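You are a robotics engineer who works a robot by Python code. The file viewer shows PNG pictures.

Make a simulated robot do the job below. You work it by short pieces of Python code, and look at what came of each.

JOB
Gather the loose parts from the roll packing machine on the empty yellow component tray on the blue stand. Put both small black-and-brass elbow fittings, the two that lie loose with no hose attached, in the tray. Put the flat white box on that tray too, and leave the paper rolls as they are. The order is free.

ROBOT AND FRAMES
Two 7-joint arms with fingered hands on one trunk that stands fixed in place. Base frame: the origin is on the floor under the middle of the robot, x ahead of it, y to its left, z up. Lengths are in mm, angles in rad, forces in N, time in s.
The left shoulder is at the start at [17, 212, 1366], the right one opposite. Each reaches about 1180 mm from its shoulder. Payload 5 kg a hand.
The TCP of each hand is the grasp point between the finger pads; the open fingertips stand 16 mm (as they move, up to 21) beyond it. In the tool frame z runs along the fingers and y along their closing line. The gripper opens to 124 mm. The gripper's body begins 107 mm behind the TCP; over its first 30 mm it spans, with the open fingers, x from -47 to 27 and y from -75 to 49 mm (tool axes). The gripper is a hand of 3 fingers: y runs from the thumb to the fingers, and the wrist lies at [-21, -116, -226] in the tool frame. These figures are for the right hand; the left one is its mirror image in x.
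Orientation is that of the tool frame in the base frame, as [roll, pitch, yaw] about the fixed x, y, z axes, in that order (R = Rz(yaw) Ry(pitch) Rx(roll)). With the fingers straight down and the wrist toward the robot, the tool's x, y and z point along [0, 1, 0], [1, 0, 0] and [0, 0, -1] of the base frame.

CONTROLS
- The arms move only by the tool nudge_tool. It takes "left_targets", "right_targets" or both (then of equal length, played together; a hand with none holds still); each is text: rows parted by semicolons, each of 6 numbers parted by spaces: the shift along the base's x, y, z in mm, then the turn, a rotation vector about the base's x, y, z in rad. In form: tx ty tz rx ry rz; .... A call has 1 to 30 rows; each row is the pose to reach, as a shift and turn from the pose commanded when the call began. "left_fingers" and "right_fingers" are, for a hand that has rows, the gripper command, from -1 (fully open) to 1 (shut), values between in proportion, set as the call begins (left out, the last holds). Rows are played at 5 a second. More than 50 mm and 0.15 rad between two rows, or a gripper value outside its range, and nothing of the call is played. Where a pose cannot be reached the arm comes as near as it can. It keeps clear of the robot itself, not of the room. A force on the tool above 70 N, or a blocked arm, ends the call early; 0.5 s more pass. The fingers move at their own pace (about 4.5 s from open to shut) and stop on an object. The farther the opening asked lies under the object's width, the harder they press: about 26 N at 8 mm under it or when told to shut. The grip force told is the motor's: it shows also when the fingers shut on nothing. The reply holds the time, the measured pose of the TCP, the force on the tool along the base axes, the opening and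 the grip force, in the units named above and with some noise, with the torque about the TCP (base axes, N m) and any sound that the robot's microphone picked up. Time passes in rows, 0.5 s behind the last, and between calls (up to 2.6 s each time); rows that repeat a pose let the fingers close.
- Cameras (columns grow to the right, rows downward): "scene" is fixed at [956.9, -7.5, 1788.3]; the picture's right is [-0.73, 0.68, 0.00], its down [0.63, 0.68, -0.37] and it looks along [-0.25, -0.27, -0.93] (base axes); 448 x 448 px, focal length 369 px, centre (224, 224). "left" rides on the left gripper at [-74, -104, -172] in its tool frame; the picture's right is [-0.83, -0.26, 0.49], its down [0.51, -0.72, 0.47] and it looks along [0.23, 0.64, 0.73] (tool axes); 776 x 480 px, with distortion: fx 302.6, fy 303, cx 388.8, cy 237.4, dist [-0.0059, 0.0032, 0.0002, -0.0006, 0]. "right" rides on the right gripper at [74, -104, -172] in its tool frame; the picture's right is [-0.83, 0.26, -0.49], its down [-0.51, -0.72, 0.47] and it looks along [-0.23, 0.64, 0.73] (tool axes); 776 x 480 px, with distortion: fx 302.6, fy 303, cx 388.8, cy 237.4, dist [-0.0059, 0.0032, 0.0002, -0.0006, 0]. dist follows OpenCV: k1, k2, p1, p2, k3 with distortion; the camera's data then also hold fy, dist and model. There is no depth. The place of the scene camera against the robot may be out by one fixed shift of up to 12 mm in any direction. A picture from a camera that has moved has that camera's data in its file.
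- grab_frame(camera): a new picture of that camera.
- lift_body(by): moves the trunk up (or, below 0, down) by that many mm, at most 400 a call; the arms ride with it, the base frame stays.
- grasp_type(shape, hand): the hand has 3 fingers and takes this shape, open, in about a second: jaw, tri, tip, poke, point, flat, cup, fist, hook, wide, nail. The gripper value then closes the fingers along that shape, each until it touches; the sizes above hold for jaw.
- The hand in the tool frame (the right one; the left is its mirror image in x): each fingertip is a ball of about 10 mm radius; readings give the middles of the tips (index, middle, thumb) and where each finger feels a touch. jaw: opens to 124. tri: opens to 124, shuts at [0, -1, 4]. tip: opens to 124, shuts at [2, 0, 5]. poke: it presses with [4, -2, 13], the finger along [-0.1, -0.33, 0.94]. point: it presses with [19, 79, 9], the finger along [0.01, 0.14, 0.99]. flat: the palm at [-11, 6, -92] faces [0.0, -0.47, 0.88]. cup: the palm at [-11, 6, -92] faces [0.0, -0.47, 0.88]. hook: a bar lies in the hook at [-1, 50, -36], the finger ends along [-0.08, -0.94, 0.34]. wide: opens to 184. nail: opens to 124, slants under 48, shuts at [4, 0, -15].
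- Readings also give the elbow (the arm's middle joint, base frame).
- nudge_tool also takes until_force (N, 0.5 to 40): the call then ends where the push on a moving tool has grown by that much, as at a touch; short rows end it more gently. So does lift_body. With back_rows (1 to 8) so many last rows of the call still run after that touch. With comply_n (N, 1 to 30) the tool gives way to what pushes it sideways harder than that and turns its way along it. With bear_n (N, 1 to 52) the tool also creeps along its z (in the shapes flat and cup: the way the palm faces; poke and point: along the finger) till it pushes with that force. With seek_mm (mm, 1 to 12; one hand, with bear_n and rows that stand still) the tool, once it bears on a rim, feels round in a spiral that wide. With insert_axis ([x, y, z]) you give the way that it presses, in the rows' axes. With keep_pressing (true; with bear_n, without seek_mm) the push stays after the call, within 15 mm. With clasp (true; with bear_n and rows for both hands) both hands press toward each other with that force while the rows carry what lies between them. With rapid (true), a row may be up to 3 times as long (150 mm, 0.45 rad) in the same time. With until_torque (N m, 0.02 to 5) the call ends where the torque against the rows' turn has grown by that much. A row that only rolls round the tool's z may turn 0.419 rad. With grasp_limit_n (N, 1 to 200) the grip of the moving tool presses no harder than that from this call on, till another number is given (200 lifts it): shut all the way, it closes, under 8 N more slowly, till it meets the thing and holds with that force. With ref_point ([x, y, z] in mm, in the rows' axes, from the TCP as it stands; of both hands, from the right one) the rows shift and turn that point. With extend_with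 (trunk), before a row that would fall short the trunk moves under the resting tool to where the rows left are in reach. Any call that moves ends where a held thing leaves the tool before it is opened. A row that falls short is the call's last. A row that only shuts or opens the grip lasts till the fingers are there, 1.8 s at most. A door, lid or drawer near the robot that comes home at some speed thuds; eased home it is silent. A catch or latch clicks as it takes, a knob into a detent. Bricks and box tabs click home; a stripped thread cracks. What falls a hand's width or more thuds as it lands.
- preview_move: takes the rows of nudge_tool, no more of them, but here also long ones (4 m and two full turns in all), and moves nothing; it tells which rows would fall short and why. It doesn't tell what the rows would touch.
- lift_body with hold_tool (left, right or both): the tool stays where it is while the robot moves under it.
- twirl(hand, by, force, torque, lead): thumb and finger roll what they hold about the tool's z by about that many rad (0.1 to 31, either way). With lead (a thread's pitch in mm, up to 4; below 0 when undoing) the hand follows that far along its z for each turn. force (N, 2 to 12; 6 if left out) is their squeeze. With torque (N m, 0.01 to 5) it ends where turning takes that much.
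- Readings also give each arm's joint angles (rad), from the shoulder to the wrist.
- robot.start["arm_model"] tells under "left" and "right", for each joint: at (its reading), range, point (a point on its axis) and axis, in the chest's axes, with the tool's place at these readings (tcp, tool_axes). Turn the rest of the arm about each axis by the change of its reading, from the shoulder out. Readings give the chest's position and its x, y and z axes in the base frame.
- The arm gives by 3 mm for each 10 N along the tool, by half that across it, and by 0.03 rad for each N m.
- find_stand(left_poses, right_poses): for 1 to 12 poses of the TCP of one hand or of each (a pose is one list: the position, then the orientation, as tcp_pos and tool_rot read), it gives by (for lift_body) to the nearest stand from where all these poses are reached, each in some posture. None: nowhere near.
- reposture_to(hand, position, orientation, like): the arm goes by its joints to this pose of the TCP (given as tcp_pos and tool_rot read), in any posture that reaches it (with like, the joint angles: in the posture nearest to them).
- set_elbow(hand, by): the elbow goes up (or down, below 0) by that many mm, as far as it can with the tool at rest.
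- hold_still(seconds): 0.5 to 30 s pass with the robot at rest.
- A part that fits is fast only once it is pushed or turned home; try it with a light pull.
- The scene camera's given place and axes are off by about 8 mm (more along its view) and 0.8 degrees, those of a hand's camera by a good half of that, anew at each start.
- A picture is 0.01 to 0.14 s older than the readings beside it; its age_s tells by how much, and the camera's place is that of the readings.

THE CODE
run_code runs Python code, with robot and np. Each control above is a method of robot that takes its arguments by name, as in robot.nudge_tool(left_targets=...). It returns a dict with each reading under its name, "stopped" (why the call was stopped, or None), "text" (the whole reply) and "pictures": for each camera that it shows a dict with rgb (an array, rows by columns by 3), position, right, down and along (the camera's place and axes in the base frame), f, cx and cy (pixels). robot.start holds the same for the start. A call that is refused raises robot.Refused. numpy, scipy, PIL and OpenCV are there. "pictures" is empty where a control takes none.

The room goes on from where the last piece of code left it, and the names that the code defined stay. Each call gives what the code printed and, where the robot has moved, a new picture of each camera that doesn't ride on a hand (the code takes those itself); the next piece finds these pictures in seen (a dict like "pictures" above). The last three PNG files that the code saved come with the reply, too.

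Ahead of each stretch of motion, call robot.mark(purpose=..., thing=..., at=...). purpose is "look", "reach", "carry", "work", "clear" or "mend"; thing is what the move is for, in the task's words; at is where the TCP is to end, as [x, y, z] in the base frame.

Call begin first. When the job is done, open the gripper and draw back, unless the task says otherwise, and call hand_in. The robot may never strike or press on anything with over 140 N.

Request:
begin()

```text
The code runs in /workdir/runs/start0.
time_s: 0.0
left_tcp_pos: [738.4, -52.3, 1054.8]
left_tool_rot: [-3.141, -0.001, 1.573]
left_ft_force: [0.2, 0.9, 0.5]
left_ft_torque: [-0.01, 0.0, 0.05]
left_gripper_width: 123.5
left_finger_force: 0.1
left_shape: jaw
left_fingertips: [[-8.8, 71.7, 3.8], [16.4, 71.3, 5.1], [-1.0, -72.1, 1.4]]
left_joint angles: [1.051, 0.222, -0.826, 1.712, 0.316, -1.7, 0.843]
left_elbow: [397.9, 291.4, 1083.1]
right_tcp_pos: [532.4, -664.0, 1074.7]
right_tool_rot: [3.142, -0.001, 1.57]
right_ft_force: [-0.4, 0.4, -0.4]
right_ft_torque: [0.02, 0.0, -0.01]
right_gripper_width: 123.8
right_finger_force: 0.0
right_shape: jaw
right_fingertips: [[9.4, 71.2, 4.6], [-15.7, 71.4, 5.1], [0.2, -71.7, 1.9]]
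right_joint angles: [-0.25, 1.21, 0.6, 1.817, 1.258, -1.138, 0.038]
right_elbow: [-18.7, -667.5, 1216.9]
trunk travel left (down, up): [-549.0, 15.0]
chest position: [-2.5, -0.2, 1369.6]
chest axes: [[0.9837, 0.0, -0.1797], [0.0, 1.0, 0.0], [0.1797, 0.0, 0.9837]]
at 0 s; pictures: scene
```

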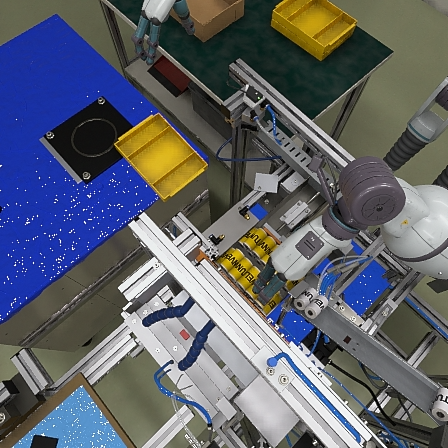

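```python
from PIL import Image
import cv2
print(robot.start.keys())
def sv(p,name,s=1,box=None):
    im=Image.fromarray(p['rgb'])
    if box: im=im.crop(box)
    im=im.resize((int(im.width*s),int(im.height*s)),Image.LANCZOS); im.save(name)
P={}
for c in ['scene','left','right']:
    r=robot.grab_frame(camera=c); P[c]=r['pictures'][c]
    print({k:v for k,v in P[c].items() if k!='rgb'})
sv(P['scene'],'s.png',3); sv(P['left'],'l.png',2); sv(P['right'],'r.png',2)
print(robot.start['arm_model'])
```

```text
dict_keys(['stopped', 'text', 'time_s', 'left_tcp_pos', 'left_tool_rot', 'left_ft_force', 'left_ft_torque', 'left_gripper_width', 'left_finger_force', 'left_shape', 'left_fingertips', 'left_joint angles', 'left_elbow', 'right_tcp_pos', 'right_tool_rot', 'right_ft_force', 'right_ft_torque', 'right_gripper_width', 'right_finger_force', 'right_shape', 'right_fingertips', 'right_joint angles', 'right_elbow', 'trunk travel left (down, up)', 'chest position', 'chest axes', 'pictures', 'arm_model'])
{'position': array([ 956.9,   -7.5, 1788.3]), 'right': array([-0.7334,  0.6798,  0.    ]), 'down': array([ 0.6318,  0.6816, -0.3691]), 'along': array([-0.2509, -0.2707, -0.9294]), 'f': 369.2, 'cx': 224.0, 'cy': 224.0, 'age_s': 0.078}
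{'position': array([ 634. , -127.3, 1225.7]), 'right': array([-0.2604, -0.8303, -0.4928]), 'down': array([-0.7213,  0.5065, -0.4723]), 'along': array([ 0.6417,  0.2325, -0.7309]), 'f': 302.6, 'cx': 388.8, 'cy': 237.4, 'fy': 303.0, 'dist': array([-0.0059,  0.0032,  0.0002, -0.0006,  0.    ]), 'model': 'radial', 'age_s': 0.025}
{'position': array([ 426.7, -589.5, 1246.6]), 'right': array([ 0.2617, -0.8301,  0.4923]), 'down': array([-0.7221, -0.5069, -0.4708]), 'along': array([ 0.6405, -0.2322, -0.732 ]), 'f': 302.6, 'cx': 388.8, 'cy': 237.4, 'fy': 303.0, 'dist': array([-0.0059,  0.0032,  0.0002, -0.0006,  0.    ]), 'model': 'radial', 'age_s': 0.032}
{'left': {'at': [1.05069, 0.22183, -0.82519, 1.71252, 0.3166, -1.69908, 0.84317], 'range': [[-1.15192, 2.96706], [-0.40143, 2.56563], [-2.56563, 2.56563], [0.03491, 2.51327], [-2.86234, 2.86234], [-2.00713, 2.00713], [-3.00197, 3.00197]], 'point': [[20.0, 127.9, 0.0], [20.0, 211.7, 0.0], [141.5, 243.3, -69.6], [442.1, 291.3, -213.7], [524.5, 190.8, -147.6], [630.5, -31.6, 24.1], [671.0, -31.6, -13.2]], 'axis': [[0.0, -1.0, 0.0], [0.497, 0.0, 0.8677], [-0.8465, -0.2201, 0.4849], [-0.2356, -0.6618, -0.7117], [-0.3532, 0.7406, -0.5717], [-0.5058, -0.6652, -0.5492], [-0.7353, -0.0003, 0.6777]], 'slides': [False, False, False, False, False, False, False], 'tcp': [784.9, -52.9, -177.0], 'tool_axes': [[-0.0004, 1.0, 0.0001], [0.9838, 0.0003, 0.1794], [0.1794, 0.0002, -0.9838]]}, 'right': {'at': [-0.24906, 1.20951, 0.5997, 1.81741, 1.25873, -1.13726, 0.03805], 'range': [[-1.15192, 2.96706], [-0.40143, 2.56563], [-2.56563, 2.56563], [0.03491, 2.51327], [-2.86234, 2.86234], [-2.00713, 2.00713], [-3.00197, 3.00197]], 'point': [[20.0, -128.0, 0.0], [20.0, -211.7, 0.0], [7.5, -346.0, -49.2], [11.7, -666.4, -152.9], [147.3, -695.8, -108.1],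 [424.6, -685.4, 6.8], [465.0, -685.3, -30.5]], 'axis': [[0.0, -1.0, 0.0], [-0.9691, 0.0, 0.2465], [-0.0871, -0.9354, -0.3426], [-0.3566, -0.2919, 0.8875], [0.9233, 0.0348, 0.3824], [0.0261, -0.9993, 0.0279], [0.7355, 0.0003, -0.6775]], 'slides': [False, False, False, False, False, False, False], 'tcp': [579.0, -663.9, -194.3], 'tool_axes': [[-0.0003, 1.0, 0.0001], [0.9837, 0.0002, 0.1796], [0.1796, 0.0002, -0.9837]]}}
at 0 s; pictures: s.png, l.png, r.png
```

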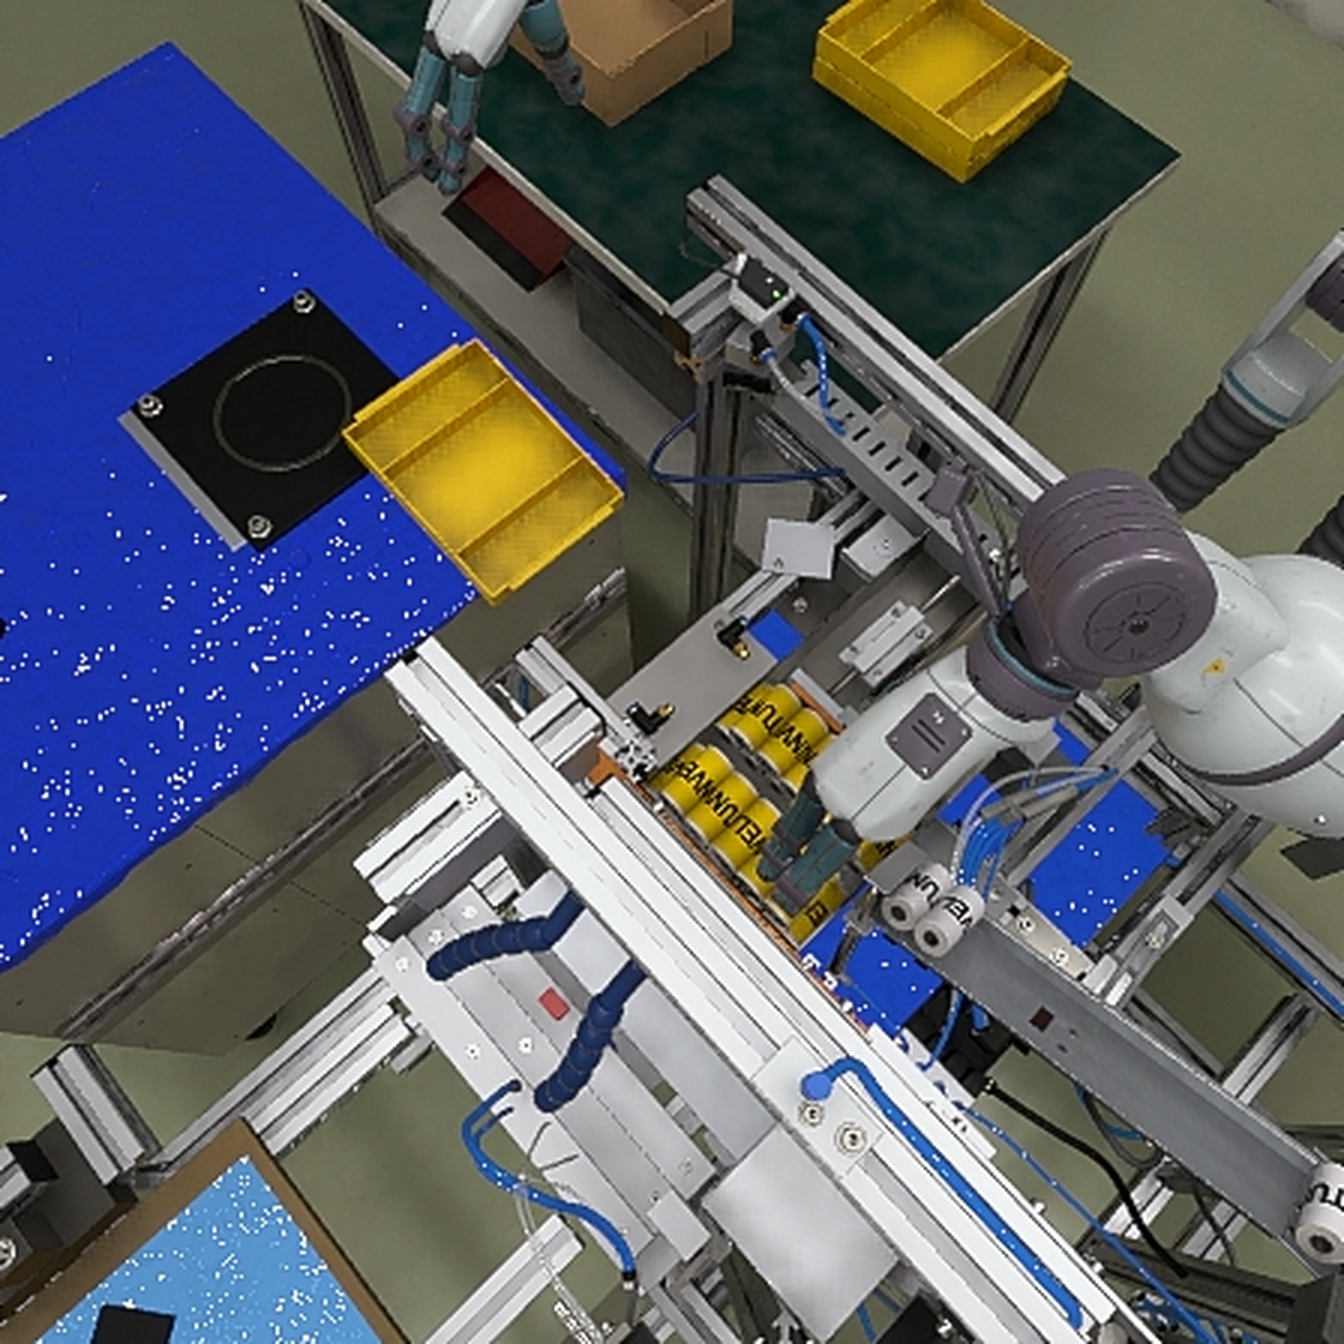

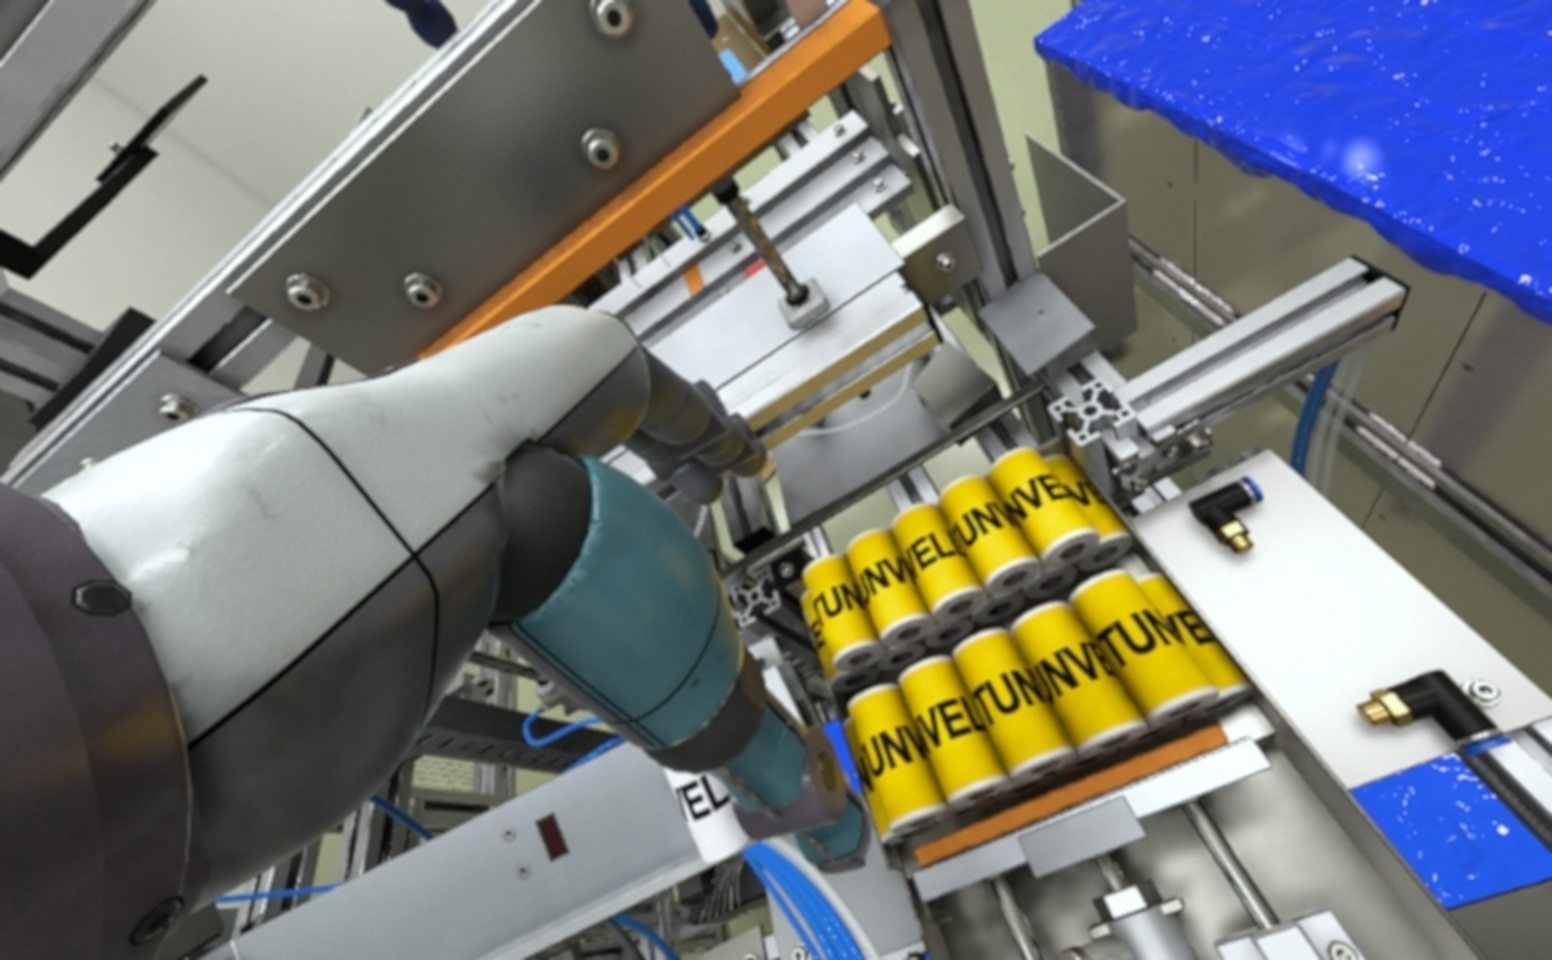

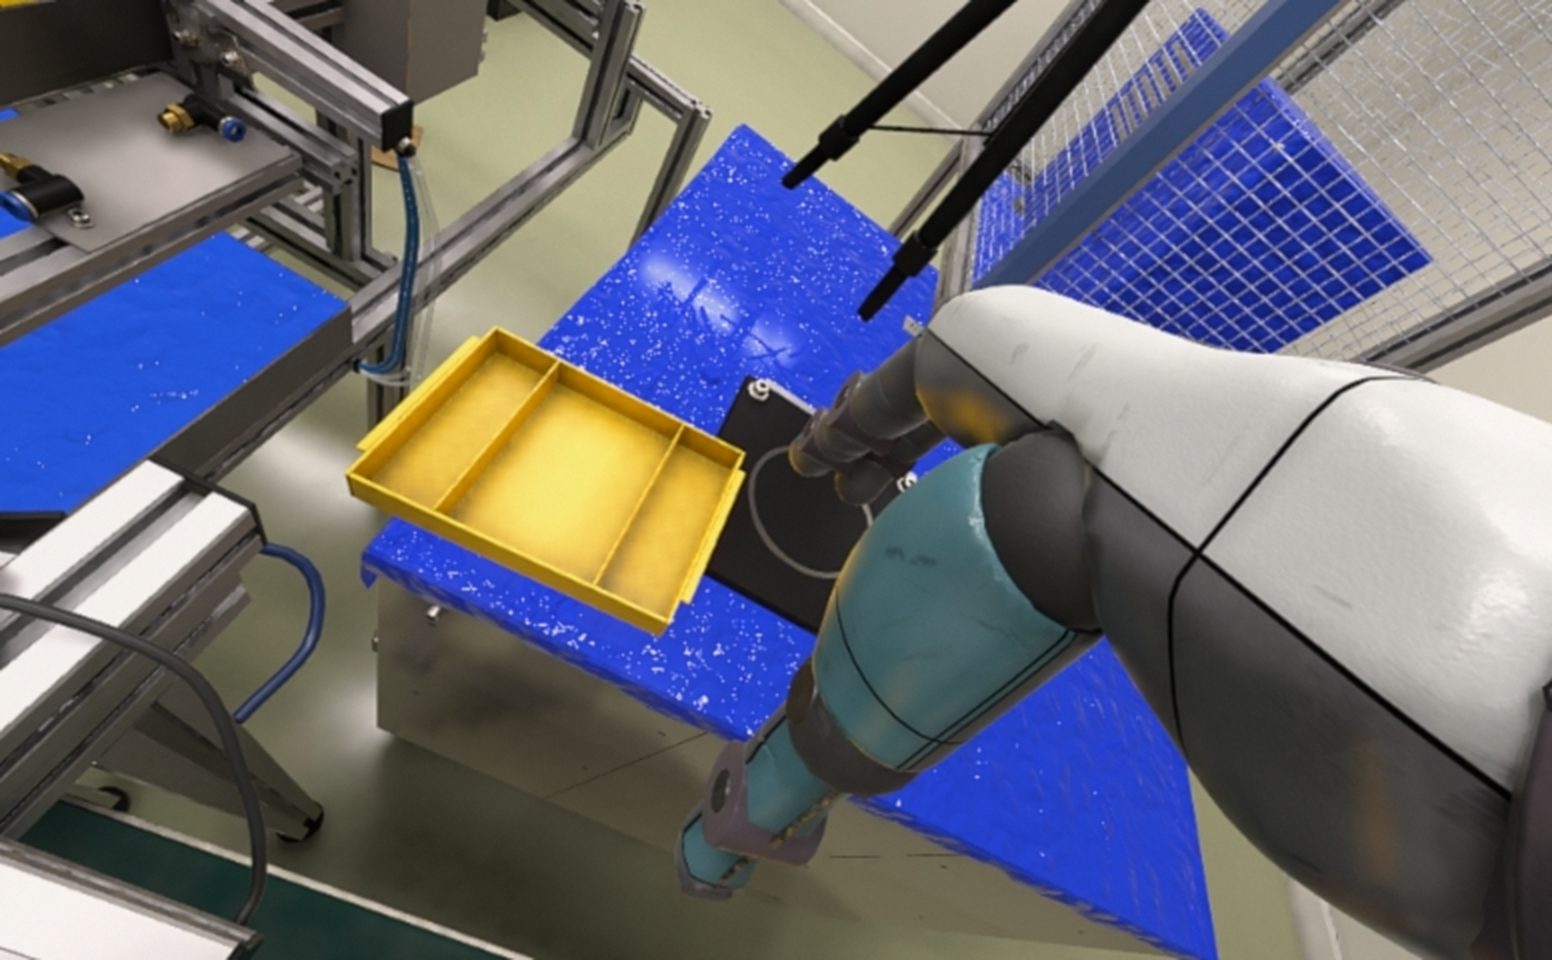

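```python
def avg(c,n=6):
    ps=[robot.grab_frame(camera=c)['pictures'][c] for i in range(n)]
    p=dict(ps[-1]); p['rgb']=np.mean([q['rgb'].astype(float) for q in ps],0).round().astype(np.uint8); return p
P0={c:avg(c) for c in ['scene','left','right']}
sv(P0['scene'],'s.png',9,(180,130,330,280))
sv(P0['scene'],'s2.png',6,(110,230,340,448))
sv(P0['scene'],'s3.png',6,(224,224,448,448))
```

```text
at 0 s; pictures: s.png, s2.png, s3.png
```

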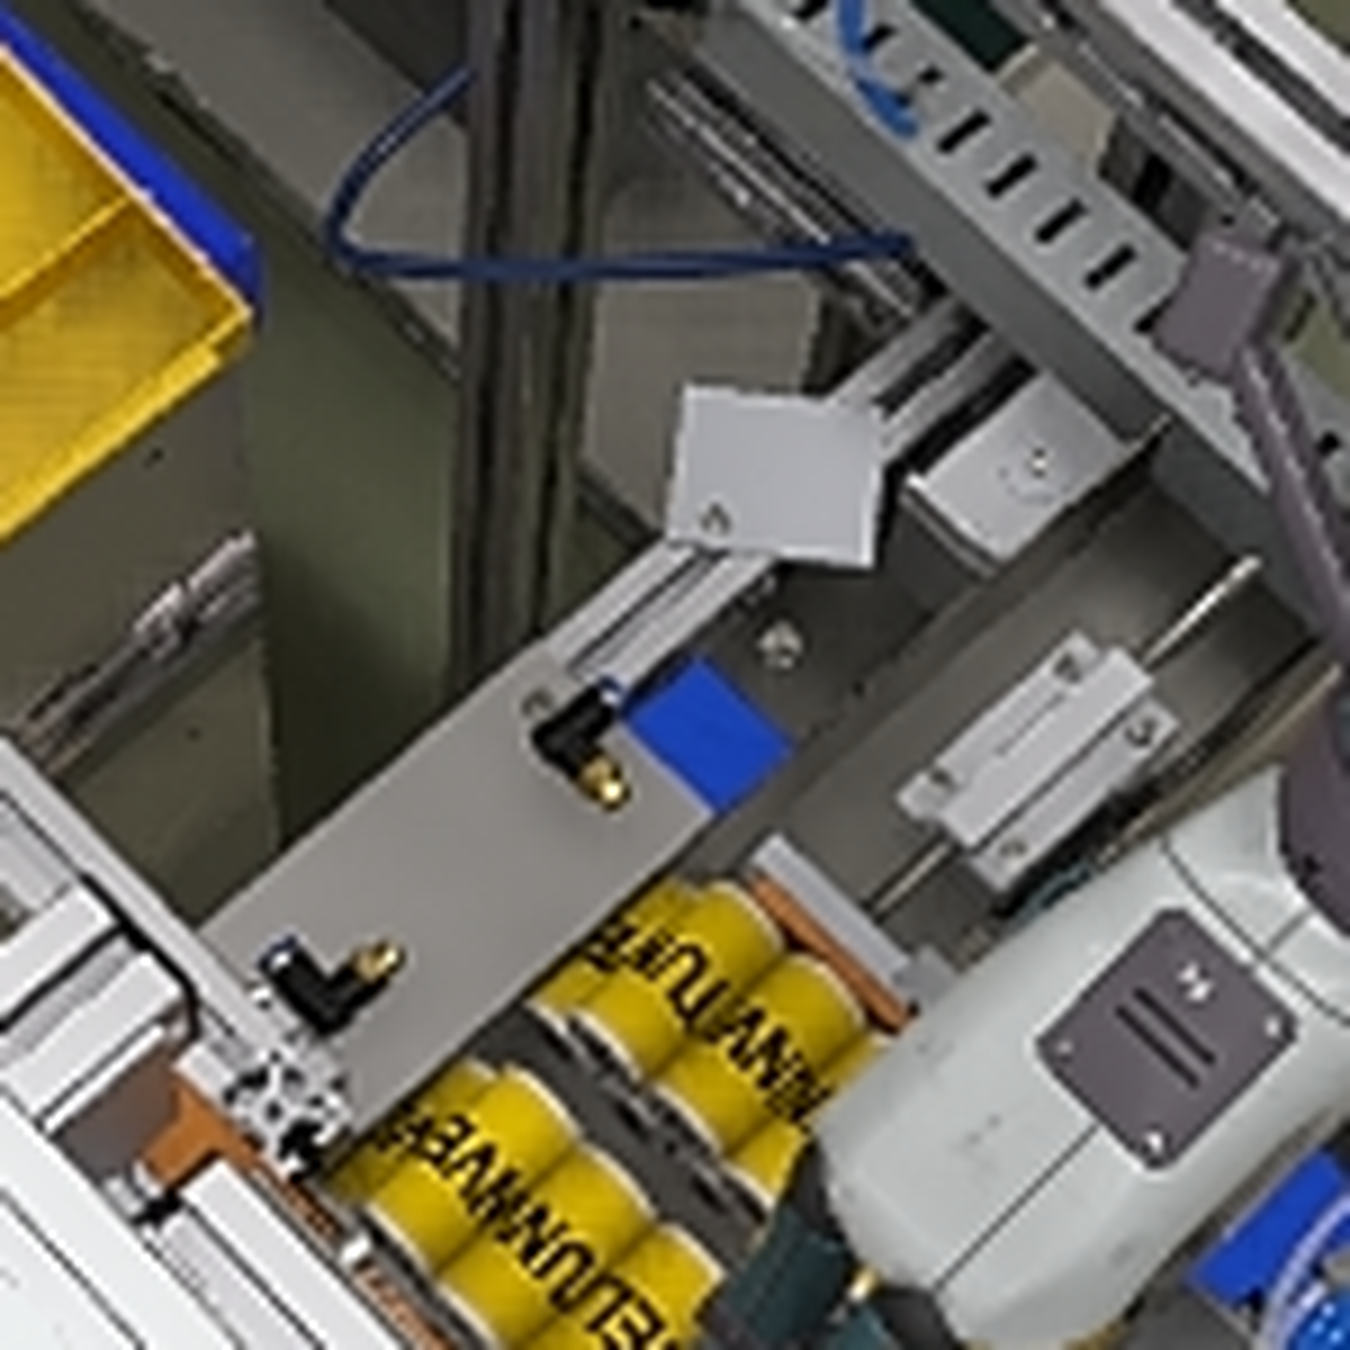

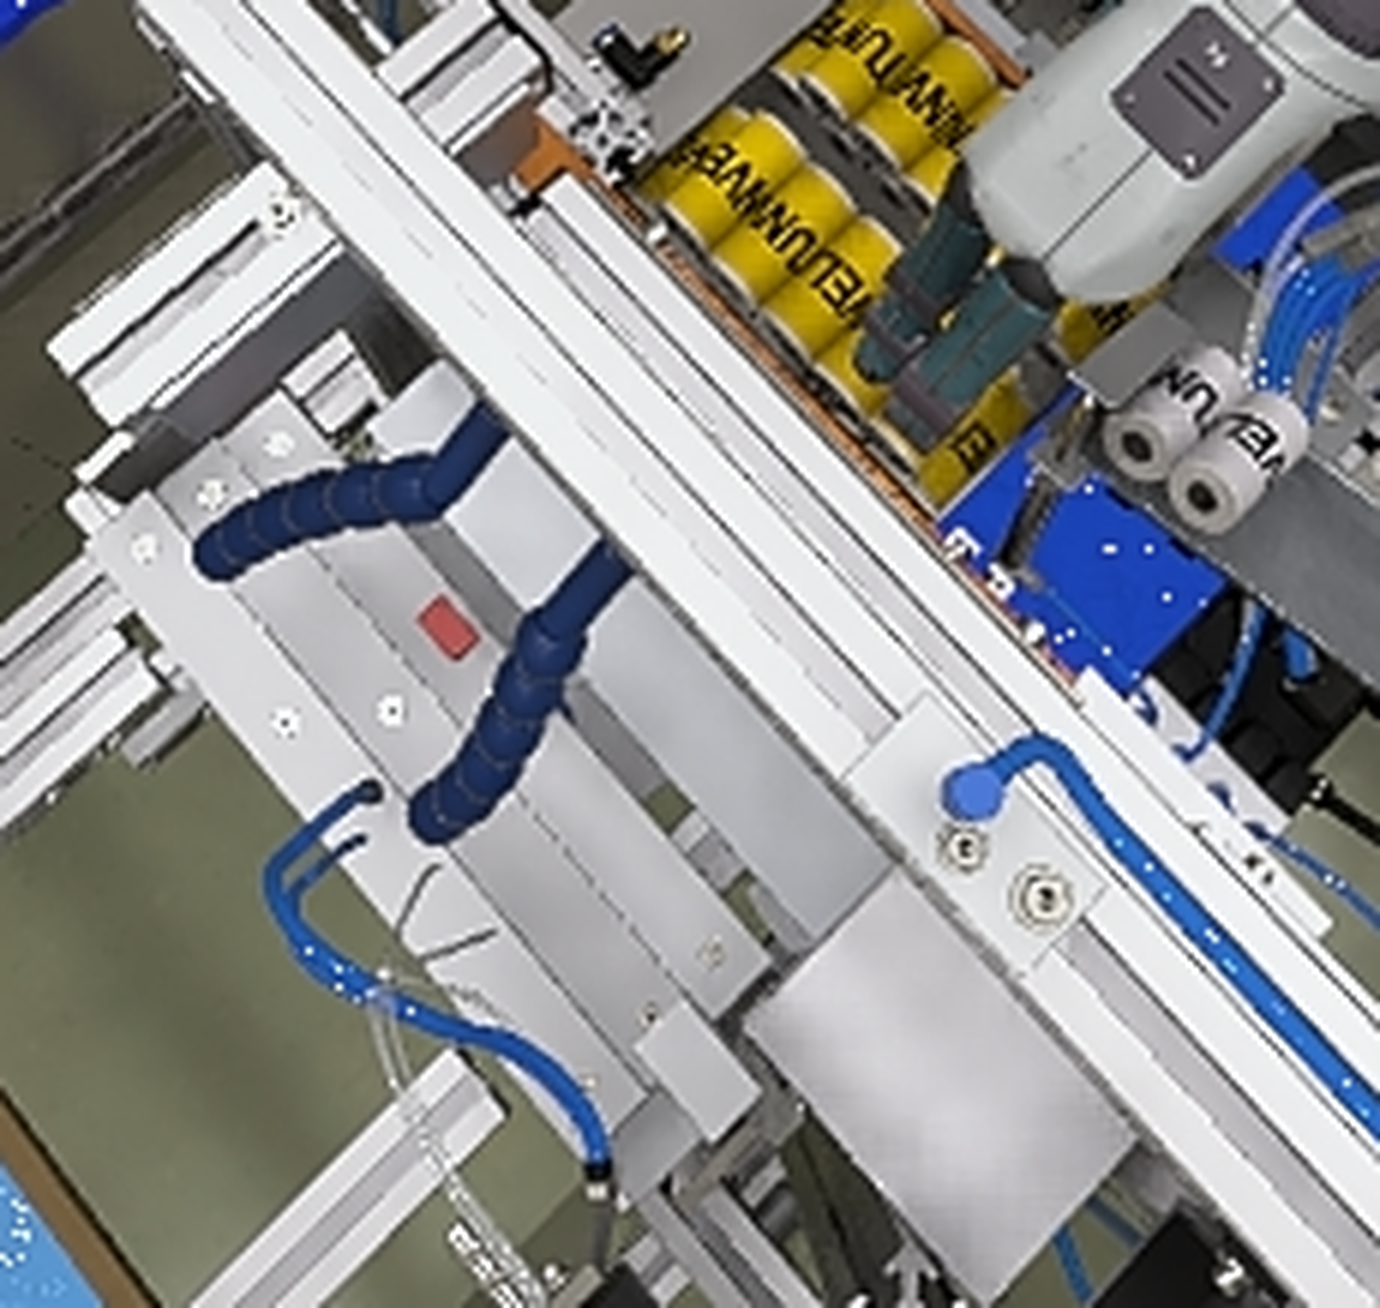

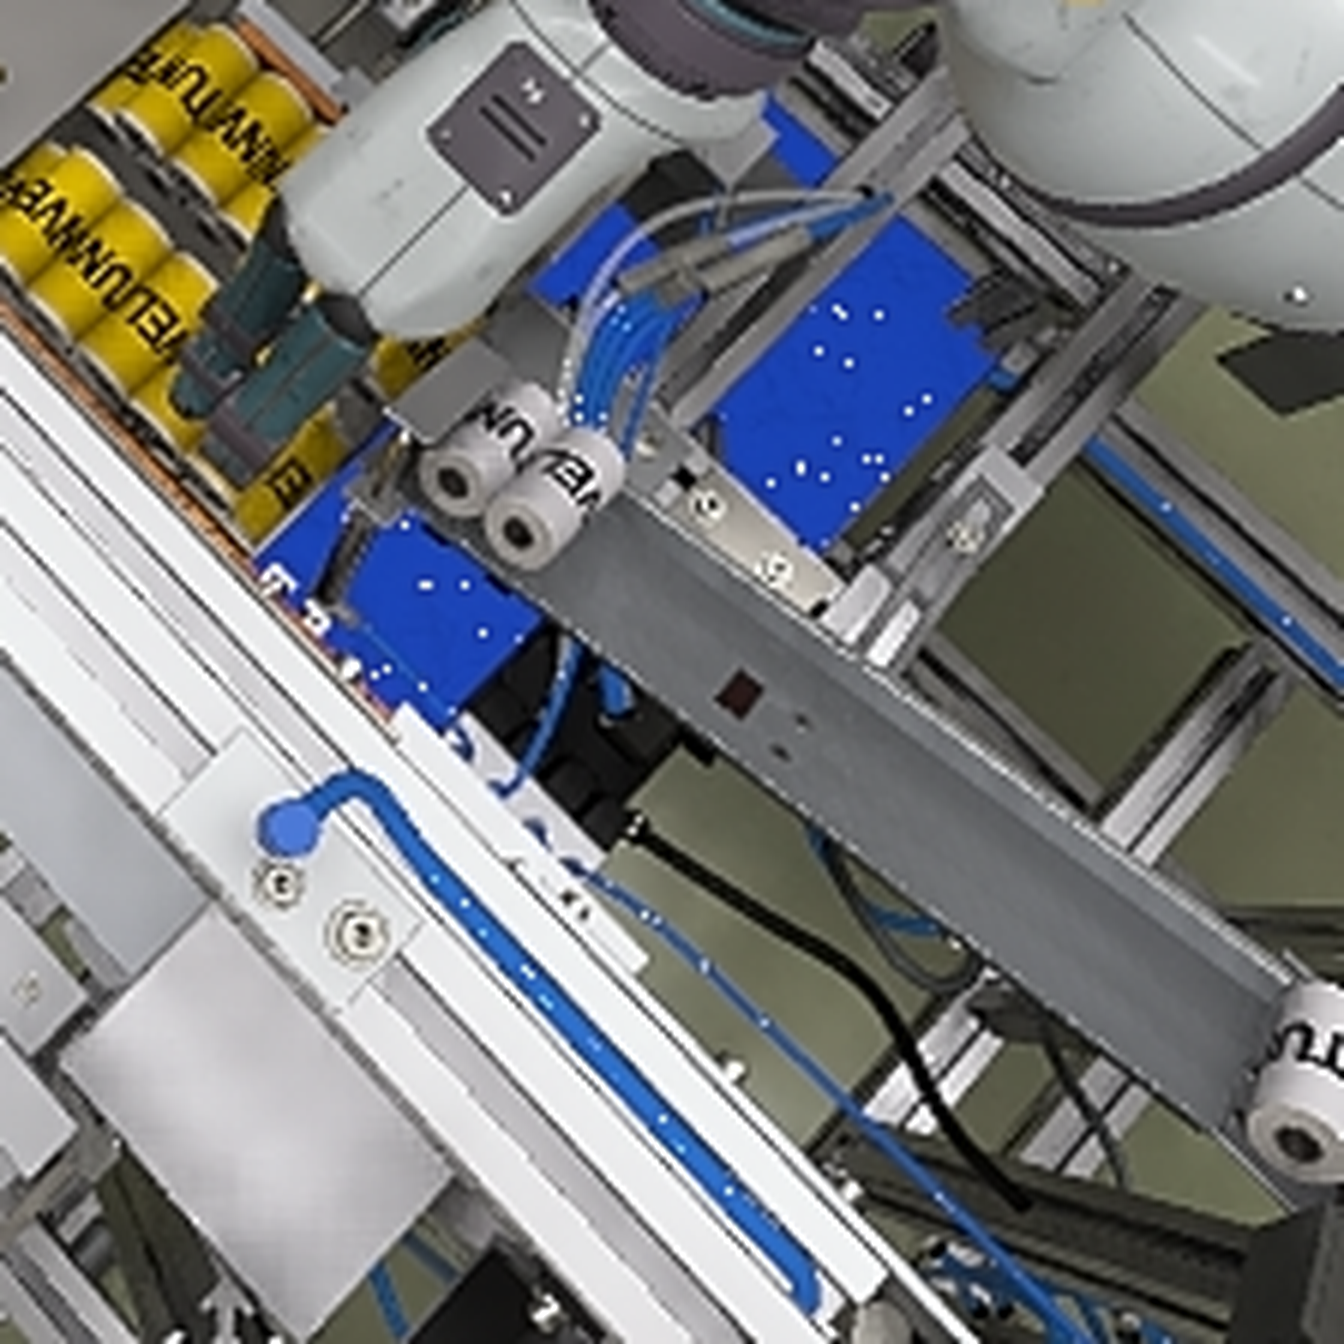

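```python
def ray(p,u,v):
    fy=p.get('fy',p['f'])
    if 'dist' in p:
        K=np.array([[p['f'],0,p['cx']],[0,fy,p['cy']],[0,0,1]])
        x,y=cv2.undistortPoints(np.array([[[u,v]]],float),K,np.array(p['dist'],float))[0,0]
    else: x,y=(u-p['cx'])/p['f'],(v-p['cy'])/fy
    d=x*np.array(p['right'])+y*np.array(p['down'])+np.array(p['along'])
    return np.array(p['position'],float),d/np.linalg.norm(d)
def proj(p,X):
    X=np.atleast_2d(np.array(X,float))-p['position']
    c=np.stack([X@p['right'],X@p['down'],X@p['along']],1)
    K=np.array([[p['f'],0,p['cx']],[0,p.get('fy',p['f']),p['cy']],[0,0,1]])
    return cv2.projectPoints(c,np.zeros(3),np.zeros(3),K,np.array(p.get('dist',np.zeros(5)),float))[0][:,0]
def tri(*obs):
    A=np.zeros((3,3));b=np.zeros(3);rs=[]
    for p,u,v in obs:
        o,d=ray(p,u,v);M=np.eye(3)-np.outer(d,d);A+=M;b+=M@o;rs.append((o,M))
    X=np.linalg.solve(A,b)
    return X.round(1),[round(float(np.linalg.norm(M@(X-o))),1) for o,M in rs]
def onz(p,u,v,z):
    o,d=ray(p,u,v);return (o+d*(z-o[2])/d[2]).round(1)
from PIL import ImageDraw
def zoom(p,name,box,s,pts=None,grid=10):
    im=Image.fromarray(p['rgb']).crop(box);im=im.resize((im.width*s,im.height*s),Image.BICUBIC)
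    d=ImageDraw.Draw(im)
    if grid:
        for x in range((box[0]//grid+1)*grid,box[2],grid):
            X=(x-box[0]+.5)*s;d.line([(X,0),(X,8)],fill='red');d.text((X+2,8),str(x),fill='red')
        for y in range((box[1]//grid+1)*grid,box[3],grid):
            Y=(y-box[1]+.5)*s;d.line([(0,Y),(8,Y)],fill='red');d.text((10,Y-5),str(y),fill='red')
        for x in range((box[0]//grid+1)*grid,box[2],grid):
            for y in range((box[1]//grid+1)*grid,box[3],grid):
                X=(x-box[0]+.5)*s;Y=(y-box[1]+.5)*s;d.ellipse([X-1,Y-1,X+1,Y+1],fill='red')
    if pts is not None:
        for u,v in proj(p,pts):
            X=(u-box[0]+.5)*s;Y=(v-box[1]+.5)*s;d.ellipse([X-3,Y-3,X+3,Y+3],outline='lime')
    im.save(name)
zoom(P0['left'],'l.png',(556,200,776,460),5)
zoom(P0['right'],'r.png',(0,0,230,170),6)
zoom(P0['scene'],'s.png',(190,160,290,265),13)
```

```text
at 0 s; pictures: l.png, r.png, s.png
```

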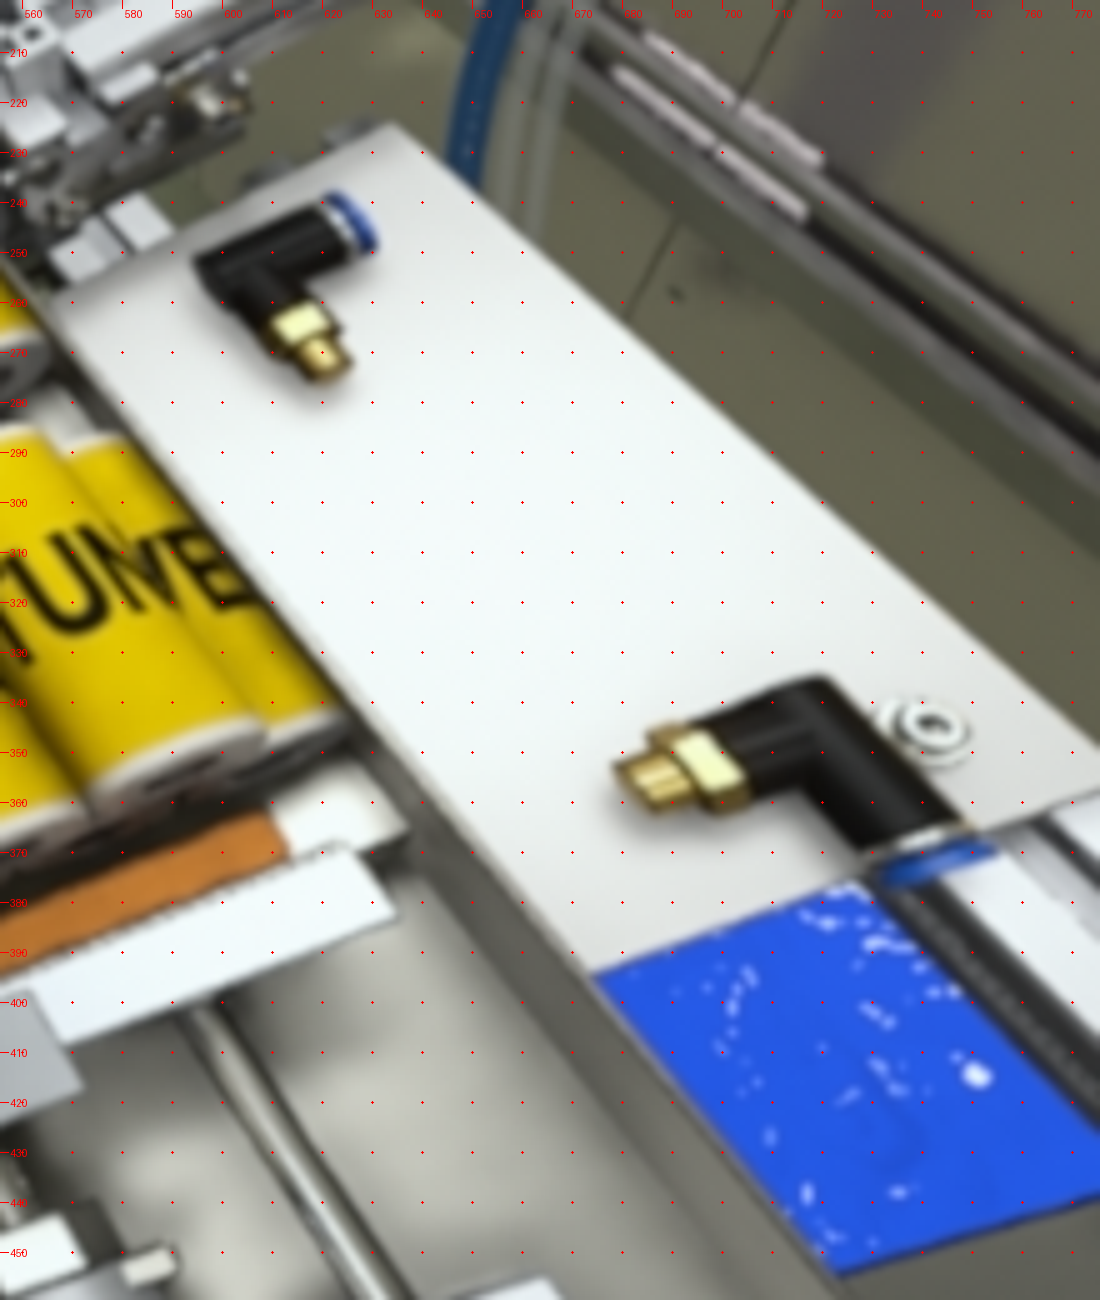

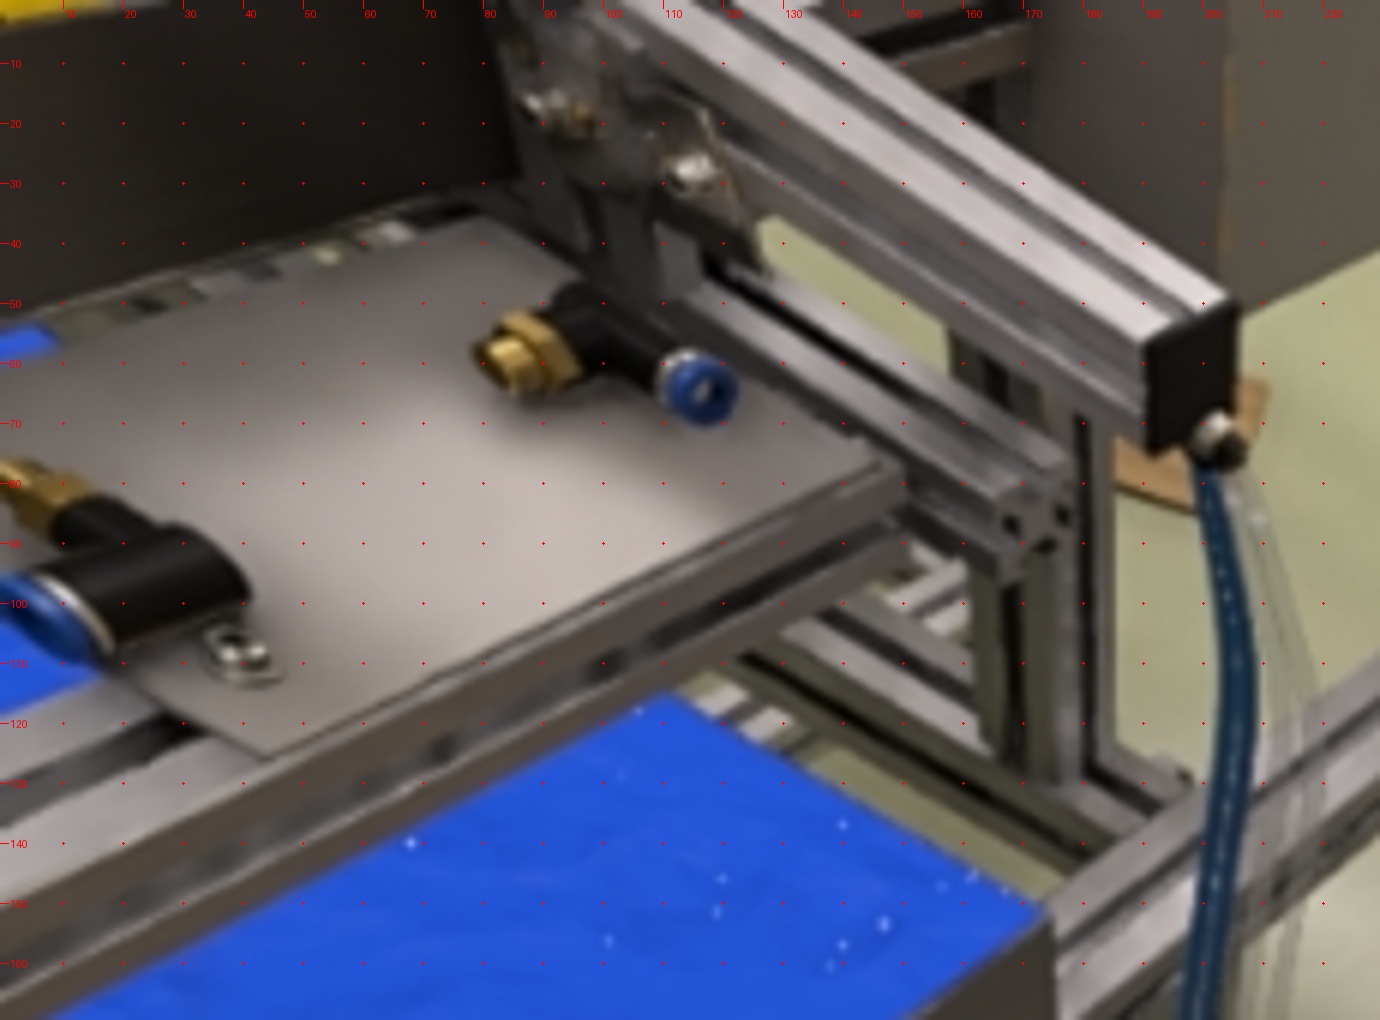

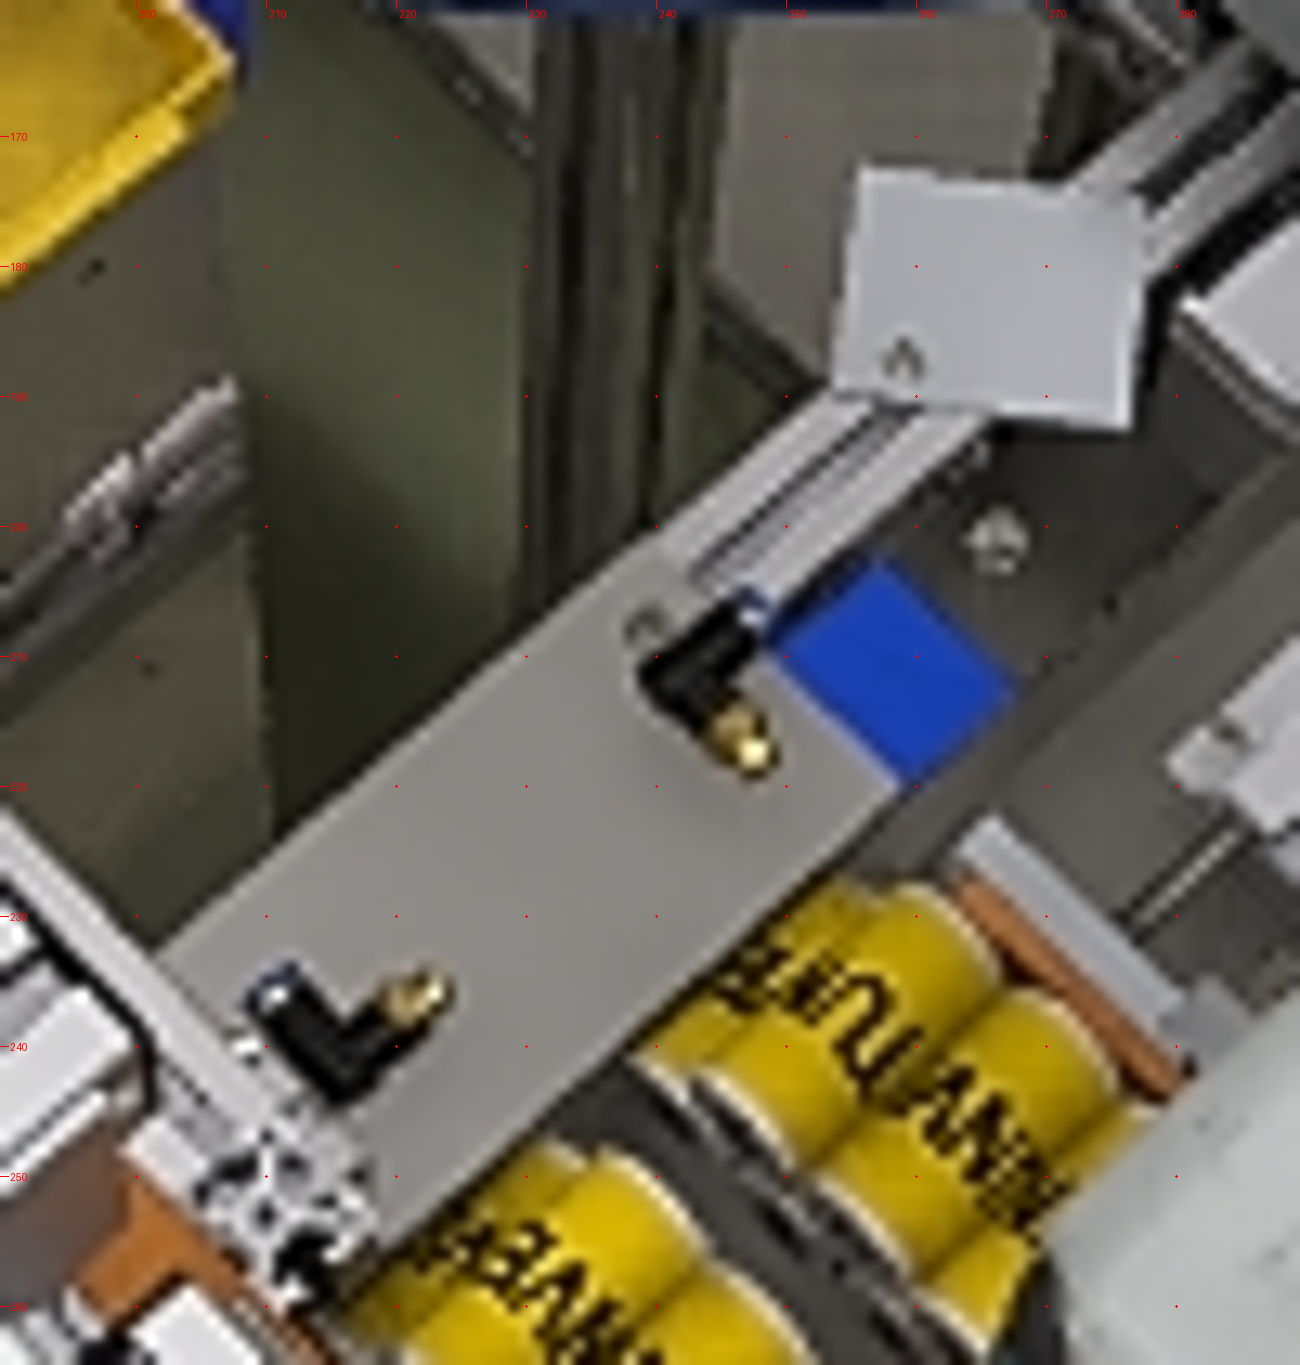

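```python
L,R,S=P0['left'],P0['right'],P0['scene']
def t3(n,l=None,r=None,s=None):
    o=[(p,)+x for p,x in ((L,l),(R,r),(S,s)) if x]
    print(n,tri(*o), 'LR',tri(*o[:2]) if len(o)==3 else '')
t3('screw',(742,344.5),(39.5,107.5),(239.3,207.8))
t3('plate far right',(634,224.5),(146,76.5))
t3('plate near right',None,(44,125.5),(239.5,200.5))
t3('plate near left',(674,394.5),None,(259,220.5))
t3('A blue',(627,243.5),(116.5,65),(210,235))
t3('A brass',(622,274),(83,60),(223.5,235))
t3('B blue',(743,373),(4,103),(247.5,205.5))
t3('B brass',(682,357),None,(248.5,218))
t3('post top',(547,205),None,(211,253))
zoom(R,'r.png',(160,150,390,330),6)
zoom(S,'s.png',(105,100,220,210),12)
zoom(L,'l.png',(480,100,730,290),5)
```

```text
screw (array([ 649.7, -270.1,  873.7]), [9.3, 2.9, 9.9]) LR (array([ 652.6, -263.2,  866.4]), [1.3, 1.3])
plate far right (array([ 785.1, -279.7,  861. ]), [0.1, 0.1]) LR 
plate near right (array([ 630.5, -293.2,  876.3]), [2.9, 2.9]) LR 
plate near left (array([ 639.5, -204.7,  888. ]), [9.4, 9.4]) LR 
A blue (array([ 760.9, -263.7,  879. ]), [9.5, 2.8, 10.4]) LR (array([ 765.4, -256.6,  871.3]), [0.7, 0.7])
A brass (array([ 736.2, -240.4,  879.6]), [10.0, 1.4, 9.8]) LR (array([ 741.4, -233.2,  870.8]), [0.3, 0.3])
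B blue (array([ 631.6, -255.8,  879.4]), [11.8, 3.9, 12.3]) LR (array([ 635. , -246.9,  870. ]), [2.1, 2.1])
B brass (array([ 658.2, -226.3,  894.8]), [9.9, 9.9]) LR 
post top (array([ 804.5, -209.9,  952.6]), [7.6, 7.6]) LR
at 0 s; pictures: r.png, s.png, l.png
```

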